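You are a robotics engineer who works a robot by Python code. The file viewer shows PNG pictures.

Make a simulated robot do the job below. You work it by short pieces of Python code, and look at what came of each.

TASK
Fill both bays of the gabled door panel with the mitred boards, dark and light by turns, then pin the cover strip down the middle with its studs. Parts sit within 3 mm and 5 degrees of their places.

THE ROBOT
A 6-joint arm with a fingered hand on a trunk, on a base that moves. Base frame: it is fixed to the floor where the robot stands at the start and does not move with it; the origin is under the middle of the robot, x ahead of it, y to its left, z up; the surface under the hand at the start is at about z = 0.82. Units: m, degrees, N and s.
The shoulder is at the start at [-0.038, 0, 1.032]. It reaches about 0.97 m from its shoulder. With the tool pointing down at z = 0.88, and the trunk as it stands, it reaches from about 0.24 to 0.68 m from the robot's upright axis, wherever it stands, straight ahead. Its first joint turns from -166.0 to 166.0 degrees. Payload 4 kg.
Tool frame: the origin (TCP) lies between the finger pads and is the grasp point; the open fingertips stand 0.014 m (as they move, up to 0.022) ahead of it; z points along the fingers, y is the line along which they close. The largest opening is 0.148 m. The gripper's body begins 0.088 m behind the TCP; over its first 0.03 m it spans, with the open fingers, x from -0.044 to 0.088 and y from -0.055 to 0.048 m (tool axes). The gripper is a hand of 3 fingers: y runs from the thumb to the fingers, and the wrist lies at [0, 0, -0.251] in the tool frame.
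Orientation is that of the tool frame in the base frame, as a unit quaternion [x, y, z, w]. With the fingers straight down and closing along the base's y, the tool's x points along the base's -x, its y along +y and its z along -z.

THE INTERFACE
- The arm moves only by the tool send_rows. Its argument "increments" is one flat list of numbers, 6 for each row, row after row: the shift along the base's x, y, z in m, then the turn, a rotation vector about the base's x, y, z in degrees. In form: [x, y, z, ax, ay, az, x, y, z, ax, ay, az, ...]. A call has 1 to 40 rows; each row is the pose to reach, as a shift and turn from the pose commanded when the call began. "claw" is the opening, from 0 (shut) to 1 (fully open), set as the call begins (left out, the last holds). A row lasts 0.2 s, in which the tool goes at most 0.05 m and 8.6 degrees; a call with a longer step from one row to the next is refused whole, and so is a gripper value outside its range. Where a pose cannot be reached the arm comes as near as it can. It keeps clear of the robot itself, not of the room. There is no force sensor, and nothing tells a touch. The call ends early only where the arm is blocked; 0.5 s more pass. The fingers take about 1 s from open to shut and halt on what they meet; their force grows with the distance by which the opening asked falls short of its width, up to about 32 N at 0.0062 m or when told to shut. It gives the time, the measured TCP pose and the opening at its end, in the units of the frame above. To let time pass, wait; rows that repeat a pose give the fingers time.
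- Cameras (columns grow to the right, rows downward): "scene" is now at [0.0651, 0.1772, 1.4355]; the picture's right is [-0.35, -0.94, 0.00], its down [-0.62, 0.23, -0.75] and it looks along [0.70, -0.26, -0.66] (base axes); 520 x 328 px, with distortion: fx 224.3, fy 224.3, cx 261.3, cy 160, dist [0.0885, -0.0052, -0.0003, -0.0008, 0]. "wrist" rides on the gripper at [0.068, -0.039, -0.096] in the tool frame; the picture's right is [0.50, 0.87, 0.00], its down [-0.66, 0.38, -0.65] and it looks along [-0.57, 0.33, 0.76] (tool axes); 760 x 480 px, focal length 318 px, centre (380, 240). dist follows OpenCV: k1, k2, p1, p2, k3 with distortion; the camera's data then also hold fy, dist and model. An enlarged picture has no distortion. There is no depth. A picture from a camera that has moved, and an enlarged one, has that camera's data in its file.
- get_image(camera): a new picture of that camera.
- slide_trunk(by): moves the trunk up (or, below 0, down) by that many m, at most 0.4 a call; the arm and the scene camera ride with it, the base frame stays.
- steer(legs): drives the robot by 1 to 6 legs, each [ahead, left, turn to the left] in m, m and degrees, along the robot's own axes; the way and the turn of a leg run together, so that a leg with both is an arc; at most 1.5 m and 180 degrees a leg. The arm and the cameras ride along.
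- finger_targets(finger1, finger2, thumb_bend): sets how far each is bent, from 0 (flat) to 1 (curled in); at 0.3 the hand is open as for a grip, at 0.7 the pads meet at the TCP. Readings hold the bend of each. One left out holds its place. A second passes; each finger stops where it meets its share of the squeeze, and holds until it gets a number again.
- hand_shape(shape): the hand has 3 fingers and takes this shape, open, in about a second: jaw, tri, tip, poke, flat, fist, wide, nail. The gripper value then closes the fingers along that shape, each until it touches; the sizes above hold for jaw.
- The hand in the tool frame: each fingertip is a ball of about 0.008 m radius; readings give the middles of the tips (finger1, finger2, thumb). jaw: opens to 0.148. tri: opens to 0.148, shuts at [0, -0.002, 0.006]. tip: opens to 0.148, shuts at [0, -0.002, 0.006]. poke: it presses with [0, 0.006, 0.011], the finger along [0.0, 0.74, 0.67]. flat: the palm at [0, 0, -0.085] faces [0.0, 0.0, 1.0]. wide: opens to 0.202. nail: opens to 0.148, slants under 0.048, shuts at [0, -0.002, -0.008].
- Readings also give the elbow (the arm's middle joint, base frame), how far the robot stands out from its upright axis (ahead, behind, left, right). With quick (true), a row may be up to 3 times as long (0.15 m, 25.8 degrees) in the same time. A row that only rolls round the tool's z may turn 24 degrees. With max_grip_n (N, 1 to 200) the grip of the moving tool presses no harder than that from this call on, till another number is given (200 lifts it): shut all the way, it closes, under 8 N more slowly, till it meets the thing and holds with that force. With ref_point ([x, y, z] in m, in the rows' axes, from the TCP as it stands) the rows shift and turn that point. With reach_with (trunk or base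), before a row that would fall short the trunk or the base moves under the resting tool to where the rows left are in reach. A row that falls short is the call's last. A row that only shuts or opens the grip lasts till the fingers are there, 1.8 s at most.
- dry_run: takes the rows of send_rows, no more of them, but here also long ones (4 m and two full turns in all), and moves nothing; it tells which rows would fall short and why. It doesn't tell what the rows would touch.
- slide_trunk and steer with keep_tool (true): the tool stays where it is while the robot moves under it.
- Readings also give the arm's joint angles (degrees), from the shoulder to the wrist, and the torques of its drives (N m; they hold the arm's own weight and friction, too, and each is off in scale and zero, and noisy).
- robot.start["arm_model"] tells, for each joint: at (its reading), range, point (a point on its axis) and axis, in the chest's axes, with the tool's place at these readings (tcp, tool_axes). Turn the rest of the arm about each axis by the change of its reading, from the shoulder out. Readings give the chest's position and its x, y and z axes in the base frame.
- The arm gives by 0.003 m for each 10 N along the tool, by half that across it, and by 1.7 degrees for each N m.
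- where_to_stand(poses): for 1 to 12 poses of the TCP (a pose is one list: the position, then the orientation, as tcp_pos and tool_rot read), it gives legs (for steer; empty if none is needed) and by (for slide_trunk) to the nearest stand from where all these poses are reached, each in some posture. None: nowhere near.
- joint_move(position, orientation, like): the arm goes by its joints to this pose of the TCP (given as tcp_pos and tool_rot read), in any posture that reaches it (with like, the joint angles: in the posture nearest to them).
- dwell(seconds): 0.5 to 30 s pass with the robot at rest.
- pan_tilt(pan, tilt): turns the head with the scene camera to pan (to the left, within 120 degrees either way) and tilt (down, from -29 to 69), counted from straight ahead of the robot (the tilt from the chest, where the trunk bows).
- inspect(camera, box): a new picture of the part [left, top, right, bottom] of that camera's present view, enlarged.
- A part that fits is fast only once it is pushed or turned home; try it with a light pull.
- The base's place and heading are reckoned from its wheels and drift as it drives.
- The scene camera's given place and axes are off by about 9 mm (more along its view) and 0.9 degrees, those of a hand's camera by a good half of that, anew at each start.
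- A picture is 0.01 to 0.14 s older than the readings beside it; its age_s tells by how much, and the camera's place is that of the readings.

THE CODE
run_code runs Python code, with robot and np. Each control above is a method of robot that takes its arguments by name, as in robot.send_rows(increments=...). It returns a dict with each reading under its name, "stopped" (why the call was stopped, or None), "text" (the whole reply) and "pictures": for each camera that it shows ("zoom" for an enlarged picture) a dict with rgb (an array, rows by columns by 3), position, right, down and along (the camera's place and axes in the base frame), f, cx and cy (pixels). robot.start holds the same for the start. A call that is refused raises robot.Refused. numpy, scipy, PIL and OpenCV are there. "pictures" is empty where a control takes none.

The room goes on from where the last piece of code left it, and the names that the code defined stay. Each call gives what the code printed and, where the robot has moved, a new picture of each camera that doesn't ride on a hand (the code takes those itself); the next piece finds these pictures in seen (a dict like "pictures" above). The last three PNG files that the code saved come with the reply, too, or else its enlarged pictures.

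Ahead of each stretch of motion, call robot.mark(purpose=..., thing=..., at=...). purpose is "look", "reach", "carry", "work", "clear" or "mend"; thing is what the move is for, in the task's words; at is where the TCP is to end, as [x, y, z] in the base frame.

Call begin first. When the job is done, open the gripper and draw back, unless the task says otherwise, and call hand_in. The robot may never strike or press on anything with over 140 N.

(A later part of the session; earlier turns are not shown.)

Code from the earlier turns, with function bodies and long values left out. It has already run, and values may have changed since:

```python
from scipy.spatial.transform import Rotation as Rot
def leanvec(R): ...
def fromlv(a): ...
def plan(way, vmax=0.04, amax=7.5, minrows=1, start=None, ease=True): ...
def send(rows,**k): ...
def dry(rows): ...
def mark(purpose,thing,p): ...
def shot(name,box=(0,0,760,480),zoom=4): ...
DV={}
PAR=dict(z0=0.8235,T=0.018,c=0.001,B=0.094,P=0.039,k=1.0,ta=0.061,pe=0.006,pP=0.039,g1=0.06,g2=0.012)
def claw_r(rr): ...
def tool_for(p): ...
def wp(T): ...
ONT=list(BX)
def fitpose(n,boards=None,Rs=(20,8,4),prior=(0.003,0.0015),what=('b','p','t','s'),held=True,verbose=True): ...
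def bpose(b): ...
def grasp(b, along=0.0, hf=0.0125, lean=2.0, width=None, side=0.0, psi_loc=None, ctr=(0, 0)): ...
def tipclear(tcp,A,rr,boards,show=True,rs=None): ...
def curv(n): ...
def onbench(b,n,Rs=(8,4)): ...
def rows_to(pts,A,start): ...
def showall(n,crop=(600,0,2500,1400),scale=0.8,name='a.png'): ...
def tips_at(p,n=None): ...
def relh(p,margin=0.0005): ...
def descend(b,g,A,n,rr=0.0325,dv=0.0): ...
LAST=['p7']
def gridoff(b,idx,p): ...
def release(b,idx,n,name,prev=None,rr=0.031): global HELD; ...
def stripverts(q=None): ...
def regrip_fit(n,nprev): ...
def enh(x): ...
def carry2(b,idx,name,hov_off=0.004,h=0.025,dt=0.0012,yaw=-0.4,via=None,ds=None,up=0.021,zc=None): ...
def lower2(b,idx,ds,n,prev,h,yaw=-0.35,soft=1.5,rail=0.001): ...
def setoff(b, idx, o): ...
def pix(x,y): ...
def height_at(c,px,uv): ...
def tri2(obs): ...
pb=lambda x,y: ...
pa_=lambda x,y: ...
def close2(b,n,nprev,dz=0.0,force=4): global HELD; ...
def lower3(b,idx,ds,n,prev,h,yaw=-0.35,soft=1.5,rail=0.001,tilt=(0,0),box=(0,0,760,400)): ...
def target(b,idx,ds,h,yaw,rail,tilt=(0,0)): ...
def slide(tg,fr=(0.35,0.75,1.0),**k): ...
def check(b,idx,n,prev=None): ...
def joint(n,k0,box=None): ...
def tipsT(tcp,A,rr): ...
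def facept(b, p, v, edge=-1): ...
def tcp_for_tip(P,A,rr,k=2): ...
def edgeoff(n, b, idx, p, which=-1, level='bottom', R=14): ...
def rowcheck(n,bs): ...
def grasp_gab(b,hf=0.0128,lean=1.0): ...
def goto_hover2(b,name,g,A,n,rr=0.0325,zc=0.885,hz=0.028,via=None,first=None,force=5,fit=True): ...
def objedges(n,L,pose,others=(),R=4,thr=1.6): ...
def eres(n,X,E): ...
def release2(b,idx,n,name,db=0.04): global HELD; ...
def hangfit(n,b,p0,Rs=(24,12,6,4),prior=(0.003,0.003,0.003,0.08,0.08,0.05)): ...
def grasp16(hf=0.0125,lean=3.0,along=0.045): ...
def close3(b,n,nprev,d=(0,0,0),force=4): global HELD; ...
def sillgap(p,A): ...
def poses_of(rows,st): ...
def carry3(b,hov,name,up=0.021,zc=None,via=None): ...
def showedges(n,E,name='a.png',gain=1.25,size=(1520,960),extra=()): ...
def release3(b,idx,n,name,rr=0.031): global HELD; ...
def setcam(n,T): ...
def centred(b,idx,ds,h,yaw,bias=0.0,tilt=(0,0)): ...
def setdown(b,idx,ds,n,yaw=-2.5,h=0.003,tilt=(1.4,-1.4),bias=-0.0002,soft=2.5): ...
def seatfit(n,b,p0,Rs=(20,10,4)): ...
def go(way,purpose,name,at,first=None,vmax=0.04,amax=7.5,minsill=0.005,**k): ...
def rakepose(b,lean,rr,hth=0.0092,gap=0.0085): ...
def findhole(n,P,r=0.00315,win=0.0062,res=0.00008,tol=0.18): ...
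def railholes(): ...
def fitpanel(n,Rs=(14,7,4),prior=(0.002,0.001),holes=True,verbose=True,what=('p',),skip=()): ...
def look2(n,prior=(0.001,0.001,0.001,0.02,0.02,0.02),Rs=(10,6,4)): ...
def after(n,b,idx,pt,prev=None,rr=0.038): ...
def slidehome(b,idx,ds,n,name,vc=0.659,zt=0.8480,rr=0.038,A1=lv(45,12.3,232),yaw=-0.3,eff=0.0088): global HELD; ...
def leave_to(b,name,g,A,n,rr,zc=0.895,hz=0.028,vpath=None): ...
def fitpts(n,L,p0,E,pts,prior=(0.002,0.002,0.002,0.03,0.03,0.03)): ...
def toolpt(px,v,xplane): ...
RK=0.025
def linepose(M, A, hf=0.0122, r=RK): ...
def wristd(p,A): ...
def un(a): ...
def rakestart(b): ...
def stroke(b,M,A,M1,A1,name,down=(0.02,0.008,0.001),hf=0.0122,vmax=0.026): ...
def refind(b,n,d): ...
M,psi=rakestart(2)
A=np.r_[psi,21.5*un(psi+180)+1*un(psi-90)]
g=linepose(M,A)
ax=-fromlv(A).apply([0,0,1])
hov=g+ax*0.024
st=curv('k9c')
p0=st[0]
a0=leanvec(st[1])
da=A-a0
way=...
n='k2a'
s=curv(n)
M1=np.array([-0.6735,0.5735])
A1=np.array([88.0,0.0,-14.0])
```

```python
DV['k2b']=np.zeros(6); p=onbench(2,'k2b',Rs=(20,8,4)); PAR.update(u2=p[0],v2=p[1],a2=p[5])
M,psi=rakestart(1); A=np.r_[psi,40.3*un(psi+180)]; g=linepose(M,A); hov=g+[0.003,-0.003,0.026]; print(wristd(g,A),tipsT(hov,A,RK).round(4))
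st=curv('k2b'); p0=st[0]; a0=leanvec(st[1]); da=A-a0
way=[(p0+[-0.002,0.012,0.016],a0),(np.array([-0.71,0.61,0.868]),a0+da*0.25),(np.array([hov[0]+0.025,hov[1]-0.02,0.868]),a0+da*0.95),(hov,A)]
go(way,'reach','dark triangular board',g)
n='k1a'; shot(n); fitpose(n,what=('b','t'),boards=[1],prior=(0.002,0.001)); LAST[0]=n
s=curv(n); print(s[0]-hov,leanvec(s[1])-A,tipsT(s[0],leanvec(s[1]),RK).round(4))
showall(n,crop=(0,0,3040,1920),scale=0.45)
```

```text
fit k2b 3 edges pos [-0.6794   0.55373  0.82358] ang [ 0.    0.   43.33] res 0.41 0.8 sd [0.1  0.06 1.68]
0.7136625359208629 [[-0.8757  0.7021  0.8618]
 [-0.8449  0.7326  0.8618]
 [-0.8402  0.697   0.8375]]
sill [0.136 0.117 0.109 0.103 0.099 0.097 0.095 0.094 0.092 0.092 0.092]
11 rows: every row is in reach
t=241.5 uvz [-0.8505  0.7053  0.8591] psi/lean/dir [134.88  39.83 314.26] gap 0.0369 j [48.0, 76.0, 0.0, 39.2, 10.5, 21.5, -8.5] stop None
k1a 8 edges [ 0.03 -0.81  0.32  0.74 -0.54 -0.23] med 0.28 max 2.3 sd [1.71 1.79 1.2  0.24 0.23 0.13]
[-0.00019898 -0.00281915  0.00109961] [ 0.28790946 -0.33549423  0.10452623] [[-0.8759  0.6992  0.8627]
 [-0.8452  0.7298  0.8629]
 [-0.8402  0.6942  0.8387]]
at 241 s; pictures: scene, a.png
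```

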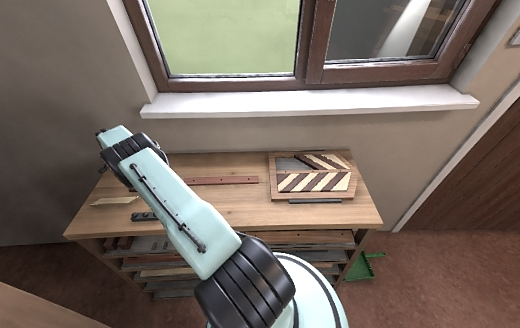

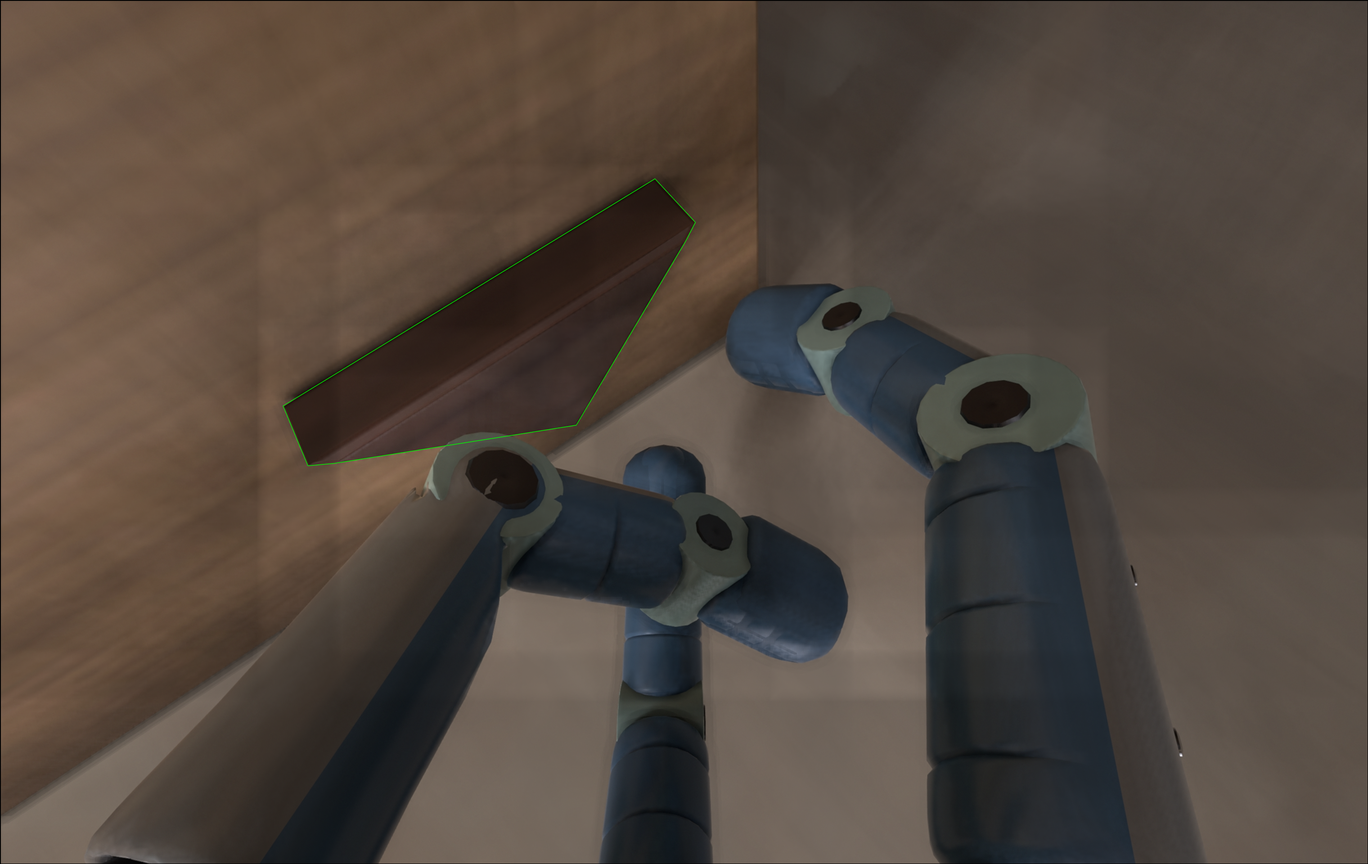

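```python
M=M+un(psi)*0.001
M1=M+[0.123,-0.096]; A1=np.r_[140.0,16*un(320)]
stroke(1,M,A,M1,A1,'dark triangular board')
n='k1b'; shot(n); DV[n]=np.zeros(6); LAST[0]=n
PAR['u1']+=0.118; PAR['v1']-=0.089; PAR['a1']+=np.radians(5.3)
fitpose(n,boards=[2,15],what=('b','p','t','s'),prior=(0.0015,0.0008))
p=onbench(1,n,Rs=(50,25,10,5,4))
if p is not None: print('off the guess',((p-bpose(1))[:2]*1000).round(1),np.degrees(p[5]-bpose(1)[5]).round(2)); PAR.update(u1=p[0],v1=p[1],a1=p[5])
showall(n,crop=(0,0,3040,1920),scale=0.45)
```

```text
sill 0.0848 wrist 0.7142
13 rows: every row is in reach
t=244.4 uvz [-0.7292  0.6175  0.8395] psi/lean/dir [139.64  16.27 320.25] gap 0.037 j [51.1, 61.9, 0.0, 65.3, 12.4, 33.9, -18.4] stop None
[[0.0214, 0.0134, 0.0068], [-0.0219, 0.0123, 0.0062], [0.0005, 0.0284, -0.0385]] [1.31, -17.73, -0.25, -7.87, 0.01, -0.26, 0.05]
k1b 3 edges [-0.48  0.65  1.05  0.64  1.65 -0.58] med 0.34 max 2.1 sd [1.29 1.24 1.08 0.18 0.17 0.28]
 fit k1b 6 edges pos [-0.7174   0.61474  0.82358] ang [   0.      0.   -129.91] res 0.89 2.0 sd [0.07 0.06 1.86]
off the guess [-1.6 -1. ] 0.09
at 244 s; pictures: scene, a.png
```

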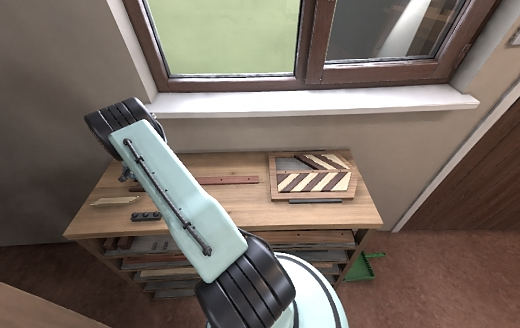

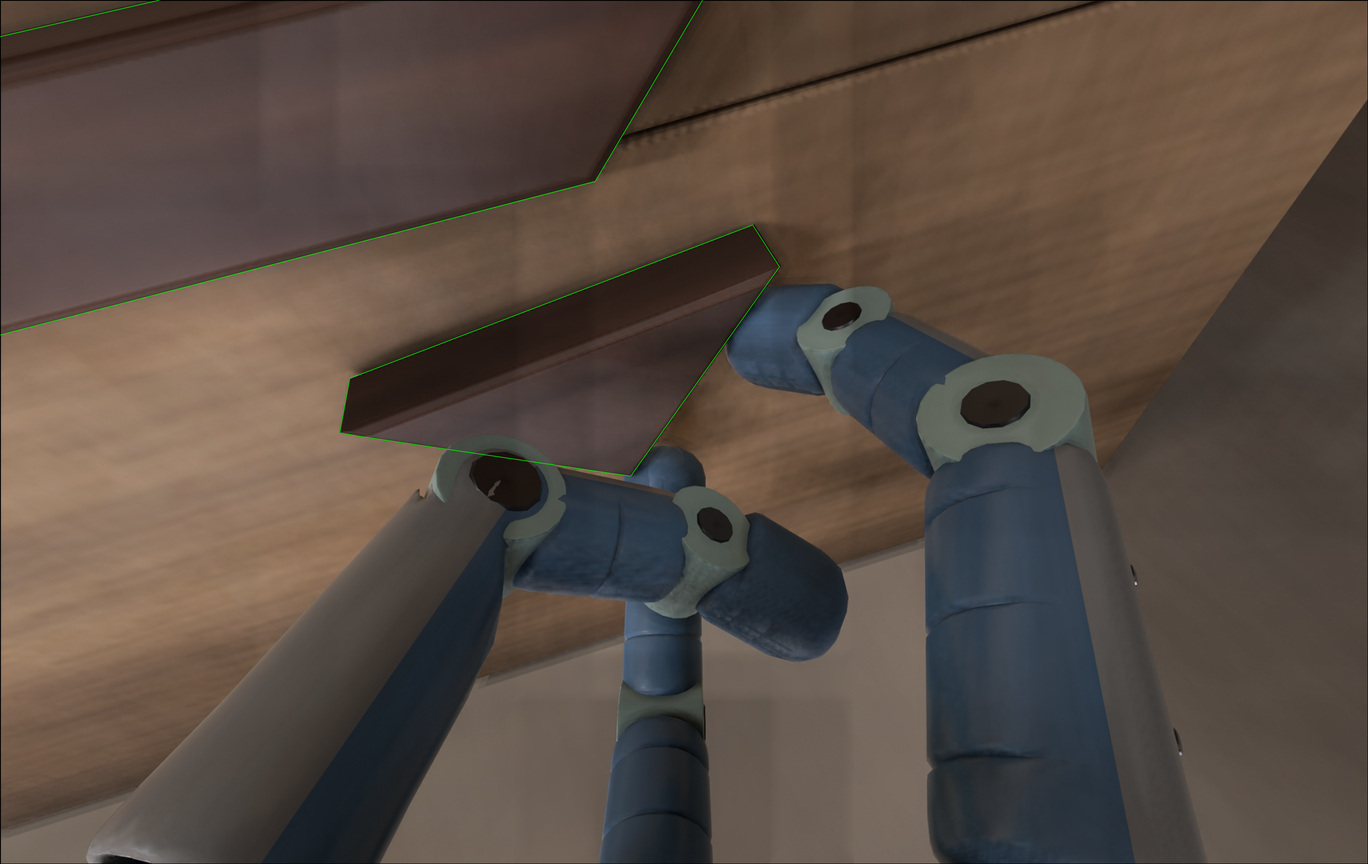

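```python
g,A,rr=grasp(9,hf=0.0128,lean=4.0); print(g,A); tipclear(g,A,0.0318,ONT)
st=curv('k1b'); p0=st[0]; a0=leanvec(st[1]); hov=g+[0,0,0.028]; da=A-a0
way=[(p0+[-0.006,0.005,0.018],a0),(np.array([-0.745,0.605,0.882]),a0+da*0.2),(np.array([hov[0]+0.008,hov[1]+0.028,0.886]),a0+da*0.92),(hov,A)]
rows=plan(way,vmax=0.04,amax=7.5,start=st); dry(rows); ps=poses_of(rows,st); print(np.round([x[0][2] for x in ps],3))
k=next(i for i,x in enumerate(ps) if x[0][2]>0.875)+1
def split(rows,k):
    a=rows[:k]; b=rows[k:].copy(); b[:,:3]-=a[-1,:3]; R0=Rot.from_rotvec(np.radians(a[-1,3:])).inv()
    b[:,3:]=np.degrees((Rot.from_rotvec(np.radians(b[:,3:]))*R0).as_rotvec()); return a,b
a,b_=split(rows,k); mark('reach','light mitred board',g); send(a); r=send(b_,claw=claw_r(0.0318),max_grip_n=200); print(r['fingertips'])
n='k9d'; shot(n); fitpose(n,boards=[15],what=('b','p','t','s'),prior=(0.002,0.001)); LAST[0]=n
for b in (9,2,1):
    p=onbench(b,n,Rs=(24,12,6,4))
    if p is not None: print(b,'moved',((p-bpose(b))[:2]*1000).round(1),np.degrees(p[5]-bpose(b)[5]).round(2)); PAR.update({'u%d'%b:p[0],'v%d'%b:p[1],'a%d'%b:p[5]})
showall(n,crop=(0,0,3040,1920),scale=0.5)
```

```text
[-0.78812397  0.50102938  0.84093083] [ 9.09032882e+01  6.30587972e-02 -3.99950292e+00]
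[('f1', np.float64(12.5), [(9, np.float64(0.9)), (2, np.float64(53.4))]), ('f2', np.float64(12.5), [(9, np.float64(0.8)), (2, np.float64(16.6))]), ('th', np.float64(9.2), [(9, np.float64(3.2)), (2, np.float64(69.6))])]
10 rows: every row is in reach
[0.856 0.878 0.883 0.884 0.885 0.885 0.886 0.886 0.875 0.869]
t=245.4 uvz [-0.7404  0.6123  0.8768] psi/lean/dir [134.25  14.38 317.73] gap 0.037 j [50.0, 59.4, 0.0, 62.9, 8.8, 40.0, -8.5] stop None
t=247.5 uvz [-0.787   0.5     0.8686] psi/lean/dir [ 90.65   3.71 273.7 ] gap 0.0463 j [39.0, 59.9, 0.0, 60.5, 0.8, 52.8, 51.1] stop None
[[0.0277, 0.0168, 0.0059], [-0.0277, 0.0156, 0.0057], [-0.0001, -0.032, 0.0053]]
k9d 10 edges [ 0.18 -0.67 -1.06 -0.71  0.77 -0.24] med 0.52 max 2.5 sd [1.29 1.37 1.42 0.48 0.46 0.16]
 fit k9d 5 edges pos [-0.78673  0.49345  0.82358] ang [ 0.    0.   45.63] res 0.67 1.7 sd [0.12 0.07 1.27]
9 moved [ 1.3 -1.2] -0.28
 fit k9d 6 edges pos [-0.67735  0.55384  0.82358] ang [ 0.    0.   43.15] res 0.37 0.8 sd [0.19 0.11 1.56]
2 moved [2.1 0.1] -0.18
 fit k9d 5 edges pos [-0.71547  0.61508  0.82358] ang [   0.      0.   -130.07] res 0.33 0.6 sd [0.18 0.15 2.98]
1 moved [1.9 0.3] -0.17
at 248 s; pictures: scene, a.png
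```

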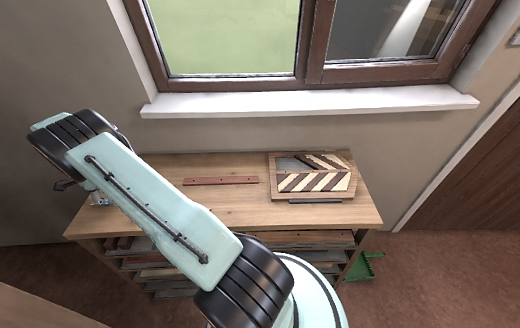

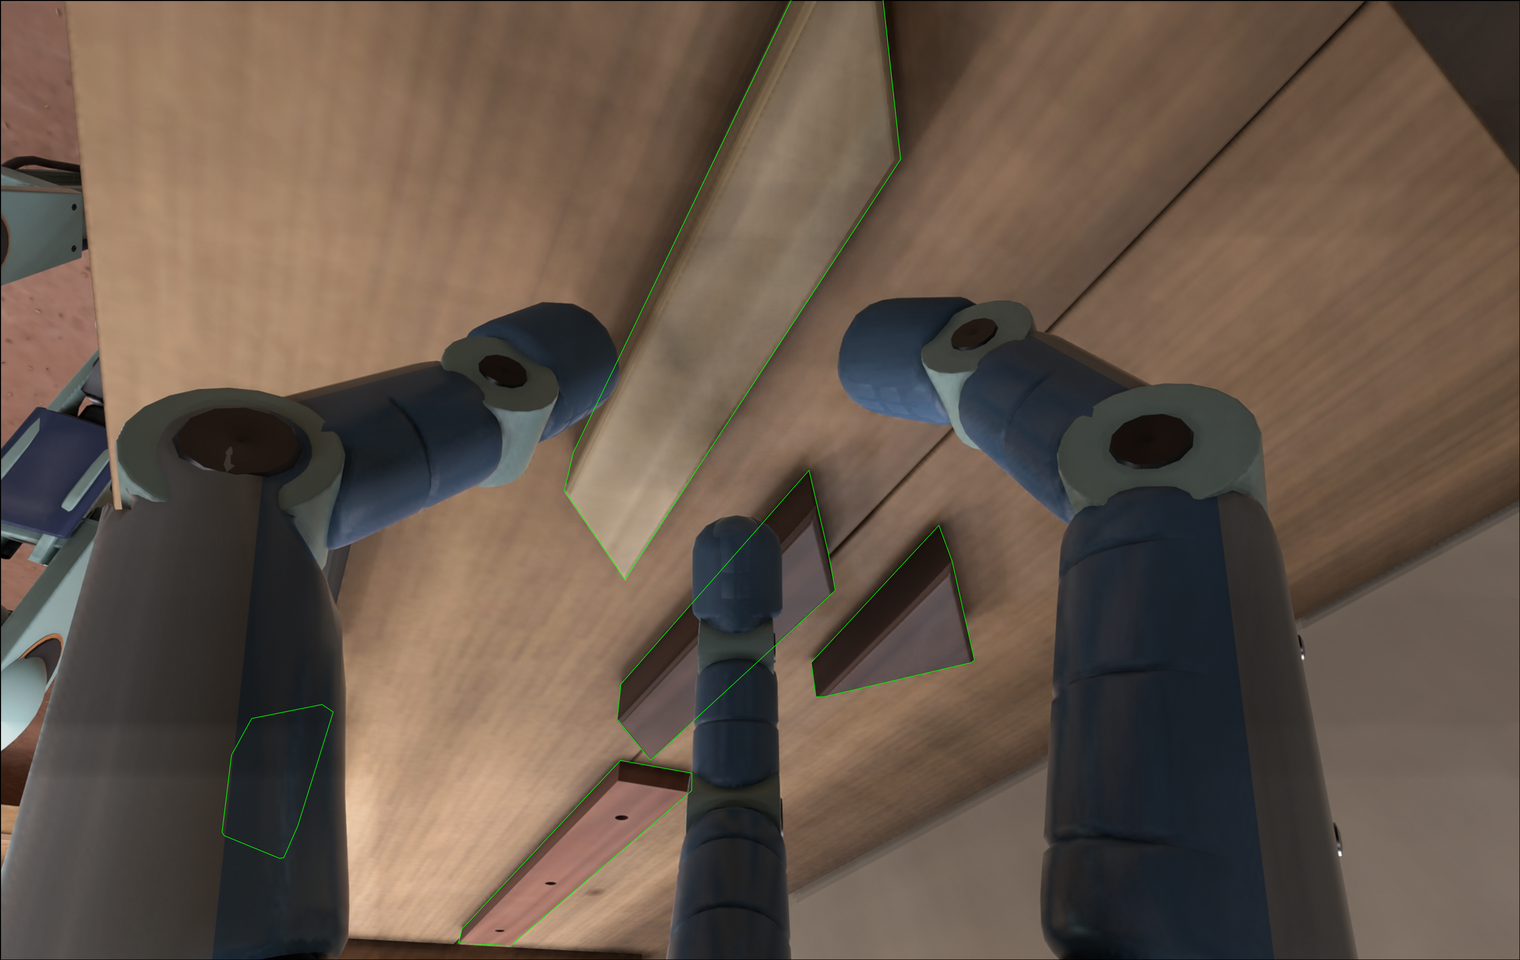

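```python
import inspect as _ins
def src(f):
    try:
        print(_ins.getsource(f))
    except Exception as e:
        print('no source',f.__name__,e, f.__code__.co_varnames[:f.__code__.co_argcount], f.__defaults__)
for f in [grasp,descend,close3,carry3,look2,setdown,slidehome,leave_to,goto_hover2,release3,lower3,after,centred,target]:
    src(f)
print(curv() if 'curv' in globals() else None)
```

```text
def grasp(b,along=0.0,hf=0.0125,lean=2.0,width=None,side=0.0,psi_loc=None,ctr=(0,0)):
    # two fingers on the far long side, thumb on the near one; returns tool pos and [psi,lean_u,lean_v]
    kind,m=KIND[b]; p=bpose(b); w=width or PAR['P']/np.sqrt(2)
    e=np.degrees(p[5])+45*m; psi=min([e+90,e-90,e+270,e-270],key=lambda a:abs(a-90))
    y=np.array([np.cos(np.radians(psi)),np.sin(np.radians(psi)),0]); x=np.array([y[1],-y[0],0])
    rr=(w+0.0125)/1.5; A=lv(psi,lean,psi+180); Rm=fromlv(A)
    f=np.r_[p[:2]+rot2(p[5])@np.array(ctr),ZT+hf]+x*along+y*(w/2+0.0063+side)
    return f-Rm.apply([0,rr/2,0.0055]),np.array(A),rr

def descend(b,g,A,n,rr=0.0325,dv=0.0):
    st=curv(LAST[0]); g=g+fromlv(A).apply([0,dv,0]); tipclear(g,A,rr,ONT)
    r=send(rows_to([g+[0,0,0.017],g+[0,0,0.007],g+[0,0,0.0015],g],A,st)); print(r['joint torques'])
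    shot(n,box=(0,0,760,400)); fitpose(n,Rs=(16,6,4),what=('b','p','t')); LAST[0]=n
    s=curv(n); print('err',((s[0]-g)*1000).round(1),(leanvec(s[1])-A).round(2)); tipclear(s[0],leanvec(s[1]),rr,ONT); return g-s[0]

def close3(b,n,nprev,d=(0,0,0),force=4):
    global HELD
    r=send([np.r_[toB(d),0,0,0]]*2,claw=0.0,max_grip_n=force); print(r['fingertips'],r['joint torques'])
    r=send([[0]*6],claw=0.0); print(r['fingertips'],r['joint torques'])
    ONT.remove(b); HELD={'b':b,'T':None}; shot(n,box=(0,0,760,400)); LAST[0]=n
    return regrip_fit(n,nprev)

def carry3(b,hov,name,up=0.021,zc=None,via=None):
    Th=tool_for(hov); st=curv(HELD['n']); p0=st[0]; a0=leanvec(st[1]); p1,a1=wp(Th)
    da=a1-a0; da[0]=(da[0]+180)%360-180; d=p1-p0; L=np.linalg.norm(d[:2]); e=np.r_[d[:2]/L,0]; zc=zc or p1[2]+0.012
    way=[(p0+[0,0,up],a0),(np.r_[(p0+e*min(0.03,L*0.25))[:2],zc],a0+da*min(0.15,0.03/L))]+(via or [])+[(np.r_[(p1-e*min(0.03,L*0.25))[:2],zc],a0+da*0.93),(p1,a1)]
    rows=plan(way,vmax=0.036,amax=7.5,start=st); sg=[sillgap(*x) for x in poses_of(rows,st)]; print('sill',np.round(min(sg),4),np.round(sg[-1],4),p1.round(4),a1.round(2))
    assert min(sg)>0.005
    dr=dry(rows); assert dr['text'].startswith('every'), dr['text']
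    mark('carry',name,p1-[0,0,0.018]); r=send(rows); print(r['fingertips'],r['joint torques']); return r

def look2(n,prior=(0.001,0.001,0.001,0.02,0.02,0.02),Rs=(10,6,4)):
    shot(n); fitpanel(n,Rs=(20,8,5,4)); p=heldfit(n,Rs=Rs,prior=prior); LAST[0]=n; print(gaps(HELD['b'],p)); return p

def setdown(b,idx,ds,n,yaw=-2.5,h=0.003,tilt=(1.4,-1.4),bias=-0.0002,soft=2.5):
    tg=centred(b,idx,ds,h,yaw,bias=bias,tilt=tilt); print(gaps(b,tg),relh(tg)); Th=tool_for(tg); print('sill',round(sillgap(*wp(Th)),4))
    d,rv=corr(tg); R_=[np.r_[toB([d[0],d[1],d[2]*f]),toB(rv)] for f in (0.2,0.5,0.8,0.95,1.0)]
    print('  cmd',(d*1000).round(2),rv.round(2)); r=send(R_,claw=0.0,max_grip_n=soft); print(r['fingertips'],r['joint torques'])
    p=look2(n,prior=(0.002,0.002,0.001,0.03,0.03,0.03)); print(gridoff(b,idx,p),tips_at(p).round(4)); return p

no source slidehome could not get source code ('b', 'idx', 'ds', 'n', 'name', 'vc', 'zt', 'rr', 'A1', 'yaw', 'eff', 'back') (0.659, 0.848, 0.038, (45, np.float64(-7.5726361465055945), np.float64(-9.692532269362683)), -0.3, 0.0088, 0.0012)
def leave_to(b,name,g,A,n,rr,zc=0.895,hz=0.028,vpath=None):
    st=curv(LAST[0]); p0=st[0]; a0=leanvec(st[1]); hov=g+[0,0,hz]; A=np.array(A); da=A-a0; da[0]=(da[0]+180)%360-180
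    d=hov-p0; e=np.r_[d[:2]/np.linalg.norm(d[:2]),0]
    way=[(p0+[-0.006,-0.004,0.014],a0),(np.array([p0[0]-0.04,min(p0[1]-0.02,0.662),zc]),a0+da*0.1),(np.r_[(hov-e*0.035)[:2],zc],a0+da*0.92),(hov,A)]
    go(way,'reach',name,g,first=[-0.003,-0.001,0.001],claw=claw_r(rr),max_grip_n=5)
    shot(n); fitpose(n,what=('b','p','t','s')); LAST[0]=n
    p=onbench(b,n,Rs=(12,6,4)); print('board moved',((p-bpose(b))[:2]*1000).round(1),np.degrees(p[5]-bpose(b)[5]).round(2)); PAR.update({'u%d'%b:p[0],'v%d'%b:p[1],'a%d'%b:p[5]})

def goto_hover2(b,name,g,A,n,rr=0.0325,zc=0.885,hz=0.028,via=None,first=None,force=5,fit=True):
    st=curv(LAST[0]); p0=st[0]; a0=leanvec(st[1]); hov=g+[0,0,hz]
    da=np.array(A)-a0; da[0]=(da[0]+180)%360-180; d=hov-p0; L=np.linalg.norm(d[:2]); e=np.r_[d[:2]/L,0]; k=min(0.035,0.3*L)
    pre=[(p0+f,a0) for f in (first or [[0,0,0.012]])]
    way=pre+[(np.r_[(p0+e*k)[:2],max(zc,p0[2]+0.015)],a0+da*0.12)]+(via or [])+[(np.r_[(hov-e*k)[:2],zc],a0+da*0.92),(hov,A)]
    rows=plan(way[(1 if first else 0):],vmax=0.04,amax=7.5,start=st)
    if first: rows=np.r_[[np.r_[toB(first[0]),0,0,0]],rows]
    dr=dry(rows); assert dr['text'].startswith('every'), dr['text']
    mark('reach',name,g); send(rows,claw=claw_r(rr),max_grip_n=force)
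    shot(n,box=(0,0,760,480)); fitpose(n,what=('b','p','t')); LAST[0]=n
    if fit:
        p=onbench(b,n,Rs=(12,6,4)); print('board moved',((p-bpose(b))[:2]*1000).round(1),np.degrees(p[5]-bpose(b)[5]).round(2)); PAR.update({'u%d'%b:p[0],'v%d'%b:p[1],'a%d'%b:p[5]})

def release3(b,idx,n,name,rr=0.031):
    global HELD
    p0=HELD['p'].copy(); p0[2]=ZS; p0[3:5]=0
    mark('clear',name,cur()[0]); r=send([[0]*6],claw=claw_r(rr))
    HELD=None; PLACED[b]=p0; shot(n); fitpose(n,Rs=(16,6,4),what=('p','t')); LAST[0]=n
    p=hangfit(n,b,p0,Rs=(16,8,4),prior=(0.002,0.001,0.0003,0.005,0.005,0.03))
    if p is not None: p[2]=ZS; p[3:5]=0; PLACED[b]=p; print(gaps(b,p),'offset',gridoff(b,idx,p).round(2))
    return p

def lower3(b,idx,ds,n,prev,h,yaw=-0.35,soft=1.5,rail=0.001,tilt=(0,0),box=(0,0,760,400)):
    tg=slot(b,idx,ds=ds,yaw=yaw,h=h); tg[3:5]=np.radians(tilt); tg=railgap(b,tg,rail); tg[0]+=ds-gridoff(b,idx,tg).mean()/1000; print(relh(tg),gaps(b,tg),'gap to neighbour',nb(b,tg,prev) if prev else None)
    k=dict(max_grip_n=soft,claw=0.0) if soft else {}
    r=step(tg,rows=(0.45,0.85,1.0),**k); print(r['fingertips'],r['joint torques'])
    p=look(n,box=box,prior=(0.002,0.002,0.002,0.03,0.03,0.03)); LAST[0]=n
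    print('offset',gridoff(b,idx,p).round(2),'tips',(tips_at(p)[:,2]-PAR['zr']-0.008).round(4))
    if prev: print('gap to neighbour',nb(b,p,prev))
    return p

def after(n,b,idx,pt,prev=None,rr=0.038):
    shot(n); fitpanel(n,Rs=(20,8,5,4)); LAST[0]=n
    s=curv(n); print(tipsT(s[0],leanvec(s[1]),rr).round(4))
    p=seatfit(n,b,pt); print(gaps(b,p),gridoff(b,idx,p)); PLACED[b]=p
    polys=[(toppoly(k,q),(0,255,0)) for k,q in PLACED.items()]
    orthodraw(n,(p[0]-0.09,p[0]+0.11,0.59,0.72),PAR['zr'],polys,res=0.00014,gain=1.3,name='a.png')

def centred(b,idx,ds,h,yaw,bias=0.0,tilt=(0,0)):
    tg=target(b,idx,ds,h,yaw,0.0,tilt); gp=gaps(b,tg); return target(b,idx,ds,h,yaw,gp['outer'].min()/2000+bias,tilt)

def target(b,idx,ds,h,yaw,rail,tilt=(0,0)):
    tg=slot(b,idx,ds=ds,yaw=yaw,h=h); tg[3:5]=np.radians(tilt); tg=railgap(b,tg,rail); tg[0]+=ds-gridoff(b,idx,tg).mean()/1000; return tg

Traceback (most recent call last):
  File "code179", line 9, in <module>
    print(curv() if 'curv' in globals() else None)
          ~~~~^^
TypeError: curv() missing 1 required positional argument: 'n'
at 248 s; pictures: none, as the robot has not moved
```

```python
g,A,rr=grasp(9,hf=0.0128,lean=4.0); print(g,A,rr, curv('k9d')[0], leanvec(curv('k9d')[1]))
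err=descend(9,g,A,'k9e',dv=0.0006,rr=0.0318); print(err)
showall('k9e',name='a.png')
```

```text
[-0.78679749  0.49982728  0.84093083] [ 9.06273686e+01  4.37977189e-02 -3.99976021e+00] 0.026699100655033458 [-0.78608911  0.49955787  0.86833908] [90.75978782  0.29435983 -3.7080741 ]
[('f1', np.float64(12.5), [(9, np.float64(1.5)), (2, np.float64(54.3))]), ('f2', np.float64(12.5), [(9, np.float64(1.4)), (2, np.float64(17.7))]), ('th', np.float64(9.2), [(9, np.float64(2.6)), (2, np.float64(70.8))])]
t=248.6 uvz [-0.7875  0.503   0.84  ] psi/lean/dir [ 90.65   4.28 267.43] gap 0.0463 j [38.7, 63.3, 0.0, 58.5, -0.1, 51.6, 51.9] stop None
[1.24, -18.55, -0.3, -7.08, 0.03, -0.21, -0.04]
k9e 16 edges [ 0.81  0.57  1.01 -1.01  1.13  0.4 ] med 0.41 max 1.6 sd [1.31 1.29 1.09 0.19 0.25 0.14]
err [-0.7  1.6 -1. ] [ 0.14 -0.29 -0.3 ]
[('f1', np.float64(11.5), [(9, np.float64(3.1)), (2, np.float64(54.3))]), ('f2', np.float64(11.8), [(9, np.float64(3.1)), (2, np.float64(16.0))]), ('th', np.float64(8.1), [(9, np.float64(0.9)), (2, np.float64(69.5))])]
[ 0.00071207 -0.00161935  0.00095661]
at 249 s; pictures: scene, a.png
```

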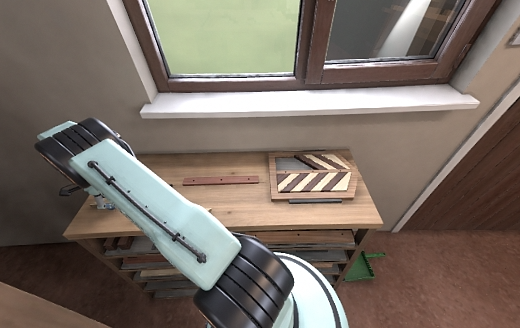

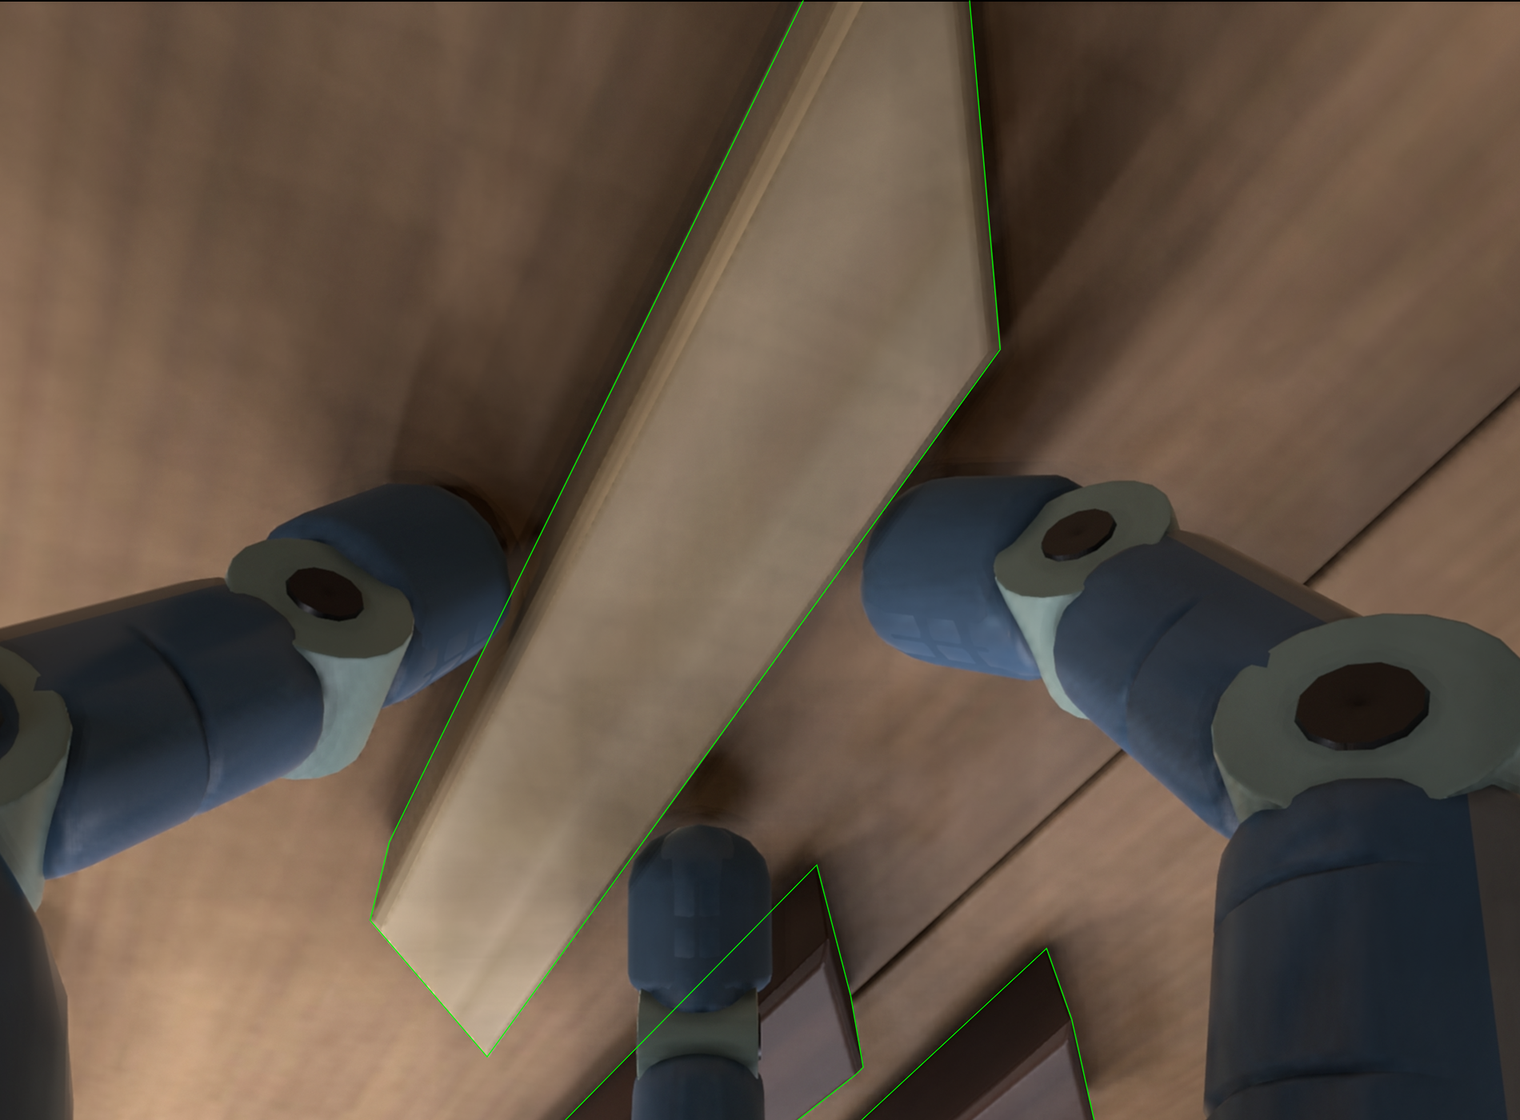

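```python
d=np.where(abs(err)>0.0007,err,0); d[2]=min(d[2],0); print(d)
p=close3(9,'k9f','k9e',d=d); print(p)
hov=centred(9,3,-0.030,0.025,-2.5,tilt=(1.5,-1.5)); Th=tool_for(hov); print(wp(Th), wristd(*wp(Th)), sillgap(*wp(Th)))
showall('k9f',name='a.png')
```

```text
[ 0.00071207 -0.00161935  0.        ]
t=249.5 uvz [-0.7864  0.5003  0.8385] psi/lean/dir [ 90.76   4.28 267.48] gap 0.0368 j [38.6, 63.0, 0.0, 59.1, -0.1, 51.2, 51.9] stop None
[[0.0232, 0.0146, 0.0059], [-0.0204, 0.0125, 0.0057], [-0.0005, -0.0277, 0.0061]] [0.92, -17.98, -0.23, -7.81, 0.01, -0.16, 0.03]
t=250.2 uvz [-0.7864  0.5003  0.8385] psi/lean/dir [ 90.65   4.28 267.43] gap 0.0353 j [38.6, 63.0, 0.0, 59.1, -0.1, 51.2, 52.0] stop None
[[0.0201, 0.0135, 0.0053], [-0.0179, 0.0124, 0.005], [-0.0005, -0.0277, 0.0061]] [1.21, -18.7, -0.3, -7.28, 0.05, -0.11, -0.01]
k9f 11 edges [ 0.23 -0.4   1.13 -0.98  0.6   0.12] med 0.31 max 1.6 sd [1.31 1.21 1.12 0.25 0.28 0.29]
 fit k9f 5 edges pos [-0.78534  0.49403  0.82392] ang [ 2.49  0.21 44.41] res 0.48 1.4 sd [ 0.18  0.08  0.25 12.44  3.99  1.32]
tips above bottom [np.float64(0.0112), np.float64(0.0117), np.float64(0.0076)] piece in tool [-0.001  -0.0075  0.0152]
[-0.78534094  0.4940298   0.82391839  0.04346504  0.00358075  0.77509559]
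(array([-0.08251925,  0.6630224 ,  0.87307479]), array([48.83118812, -3.04167919, -2.37342298])) 0.6001259761092675 0.007428292400969025
at 250 s; pictures: scene, a.png
```

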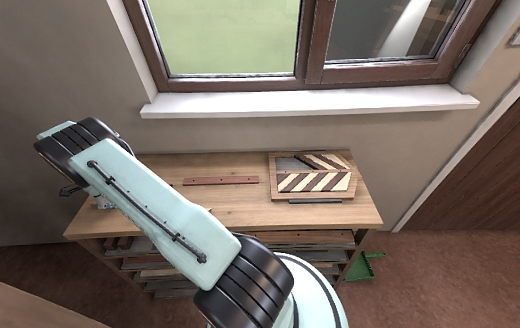

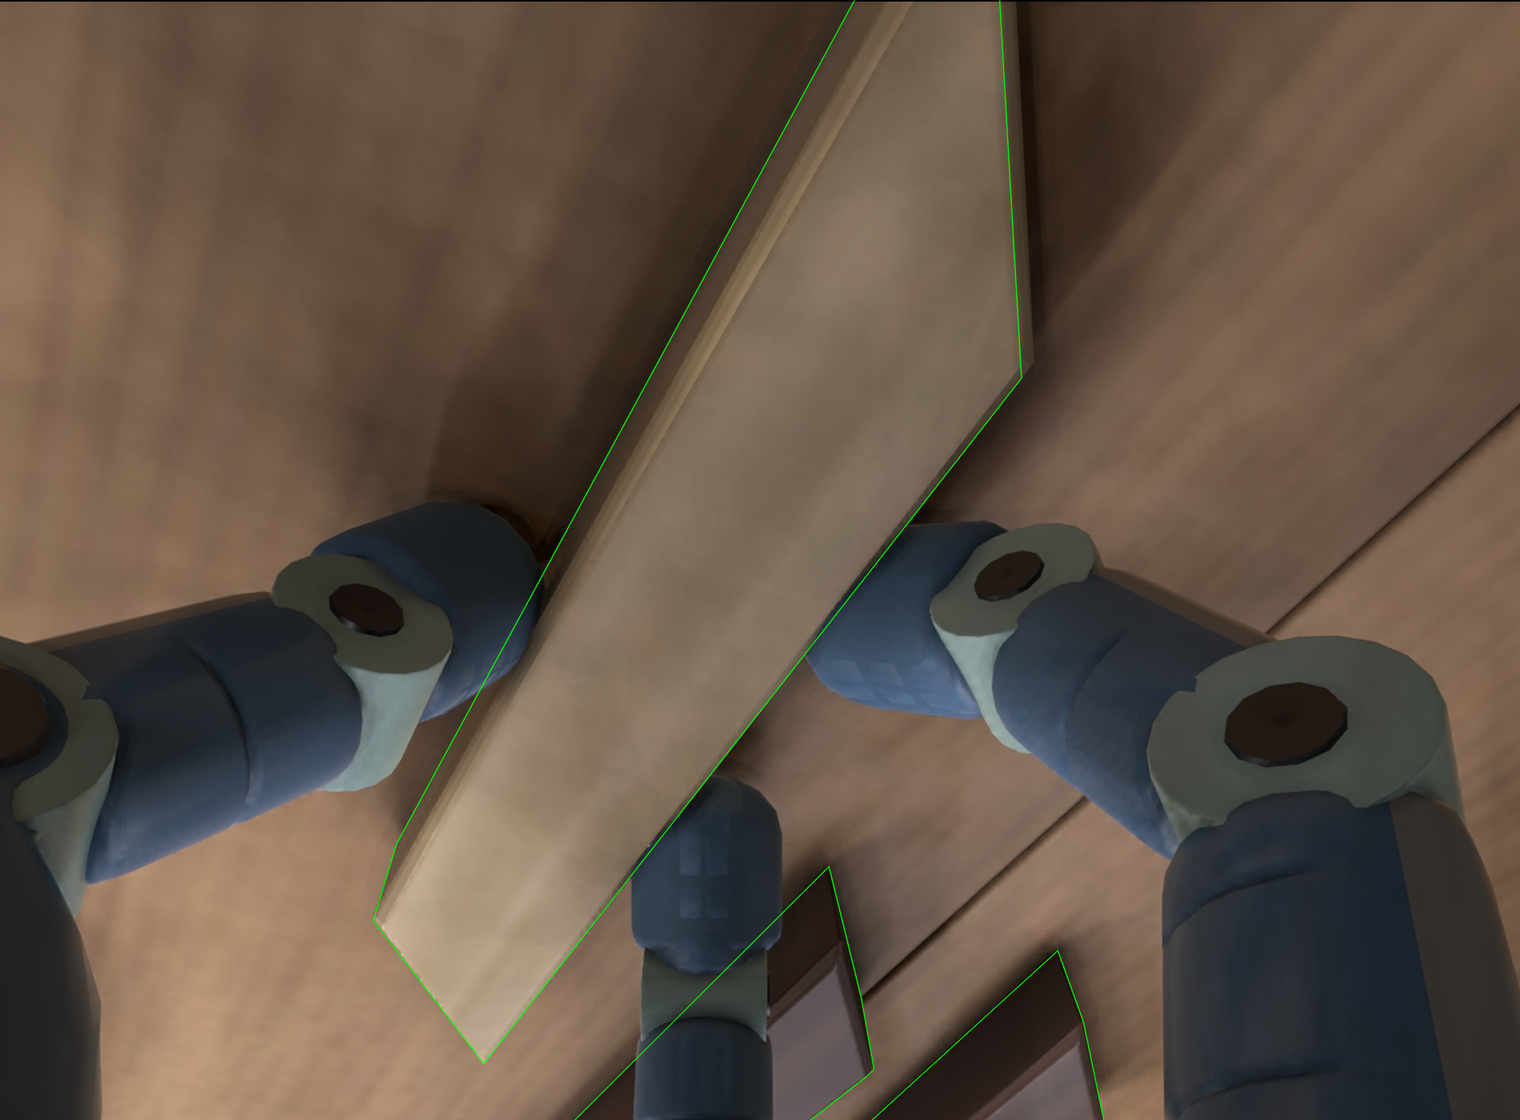

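```python
hov=centred(9,3,-0.030,0.025,-2.5,tilt=(1.5,-1.5))
print(tips_at(hov).round(4))
carry3(9,hov,'light mitred board',up=0.022)
p=look2('k9g',prior=(0.002,0.002,0.001,0.03,0.03,0.03),Rs=(20,10,4))
print(gridoff(9,3,p),relh(p),tips_at(p).round(4))
showall('k9g',name='a.png')
```

```text
[[-0.0885  0.6866  0.8684]
 [-0.0606  0.6608  0.8691]
 [-0.1     0.6421  0.8652]]
sill 0.0074 0.0074 [-0.0825  0.663   0.8731] [48.83 -3.04 -2.37]
24 rows: every row is in reach
t=255.5 uvz [-0.0847  0.6637  0.8747] psi/lean/dir [ 48.92   3.82 222.42] gap 0.0366 j [107.2, 56.0, 0.0, 80.6, 5.0, 41.8, 21.4] stop None
[[0.0198, 0.012, 0.005], [-0.018, 0.0106, 0.0055], [-0.0005, -0.0277, 0.0061]] [1.23, -16.44, -0.48, -6.78, -0.02, -0.17, 0.05]
k9g 9 edges 1 holes [ 0.29 -1.23  2.1  -0.86 -0.55  0.18] med 0.4 max 1.0 holeres [-0.4  0.4] sd [0.49 0.64 0.73 0.12 0.13 0.08]
 fit k9g 5 edges pos [-0.09083  0.65684  0.85894] ang [ 1.66 -2.02  2.85] res 0.13 0.2 sd [ 0.13  0.11  0.26 10.1   6.27  1.43]
  moved in hand [-1.94  0.63  0.71] [-0.02 -0.86  0.23]
{'rail': array([1.22, 3.19]), 'outer': array([2.27, 4.24]), 'h': array([26.2, 27.7, 26.8, 25.3]), 'yaw': np.float64(-2.93)}
[-40.88474926 -30.51535119] (np.float64(0.001463373363132014), array([-0.0026, -0.0022,  0.001 ])) [[-0.0923  0.6841  0.8695]
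 [-0.0647  0.6583  0.8692]
 [-0.1029  0.6409  0.866 ]]
at 255 s; pictures: scene, a.png
```

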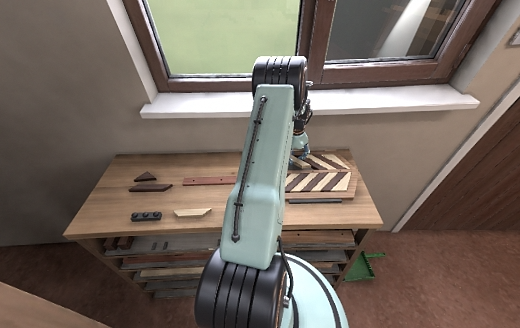

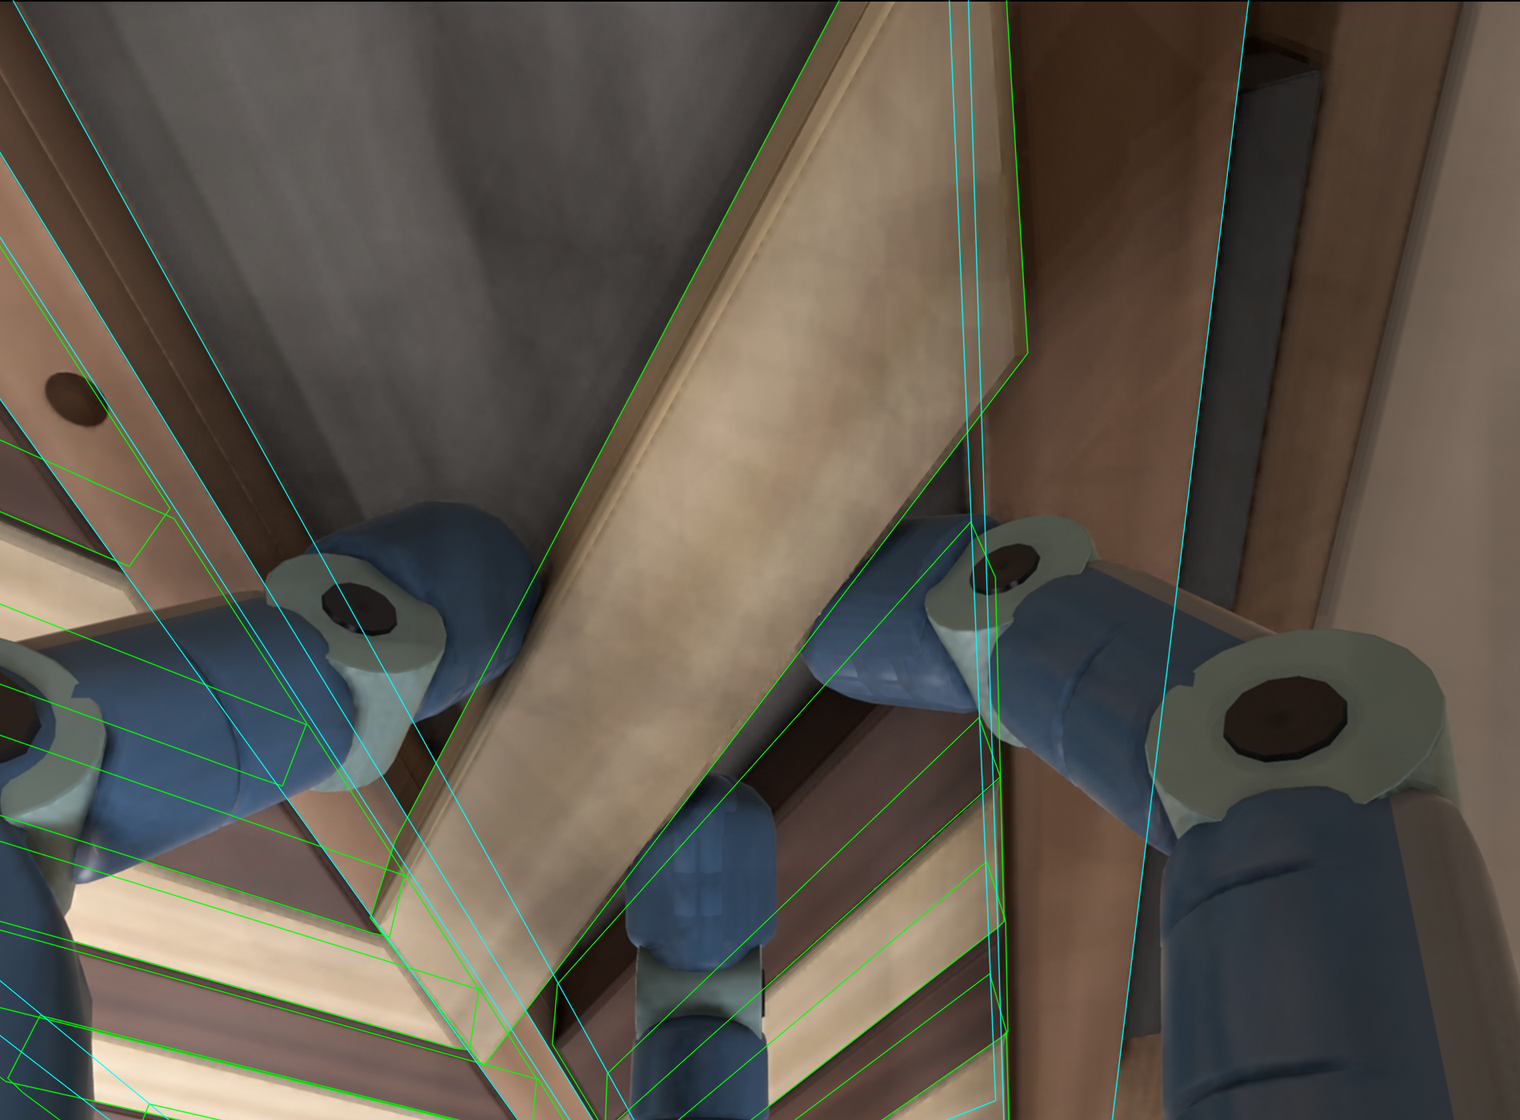

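```python
p=setdown(9,3,-0.030,'k9h',yaw=-2.5,h=0.0035,tilt=(1.7,-1.7),bias=0)
showall('k9h',name='a.png')
```

```text
{'rail': array([1.52, 3.21]), 'outer': array([1.53, 3.21]), 'h': array([3. , 4.2, 4. , 2.8]), 'yaw': np.float64(-2.5)} (np.float64(0.0014066994740882795), array([-0.0026, -0.0021,  0.0009]))
sill 0.0097
  cmd [  5.09   0.46 -23.01] [ 0.05  0.34 -0.42]
t=256.8 uvz [-0.0792  0.6623  0.8505] psi/lean/dir [ 48.57   3.81 223.96] gap 0.0347 j [107.6, 58.9, 0.0, 79.3, 5.1, 40.3, 21.3] stop None
[[0.0208, 0.0112, 0.0048], [-0.0184, 0.0119, 0.0061], [-0.0005, -0.0277, 0.0061]] [1.45, -16.99, -0.3, -6.31, 0.04, -0.19, 0.02]
k9h 7 edges 2 holes [ 0.84  0.71 -0.09 -0.61  0.51  0.36] med 0.39 max 1.3 holeres [-0.7  0.4  0.2  1. ] sd [0.42 0.6  0.59 0.1  0.09 0.07]
 fit k9h 5 edges pos [-0.084    0.65859  0.83555] ang [ 2.07 -1.35  2.69] res 0.04 0.1 sd [ 0.14  0.11  0.27 11.19  6.59  1.41]
  moved in hand [ 0.04  0.52 -0.31] [0.38 0.71 0.35]
{'rail': array([2.91, 4.77]), 'outer': array([0.45, 2.31]), 'h': array([2.1, 3.1, 4. , 3.1]), 'yaw': np.float64(-2.77)}
[-31.79688978 -21.95672463] [[-0.0866  0.6854  0.8466]
 [-0.0567  0.66    0.8456]
 [-0.0963  0.6422  0.8429]]
at 257 s; pictures: scene, a.png
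```

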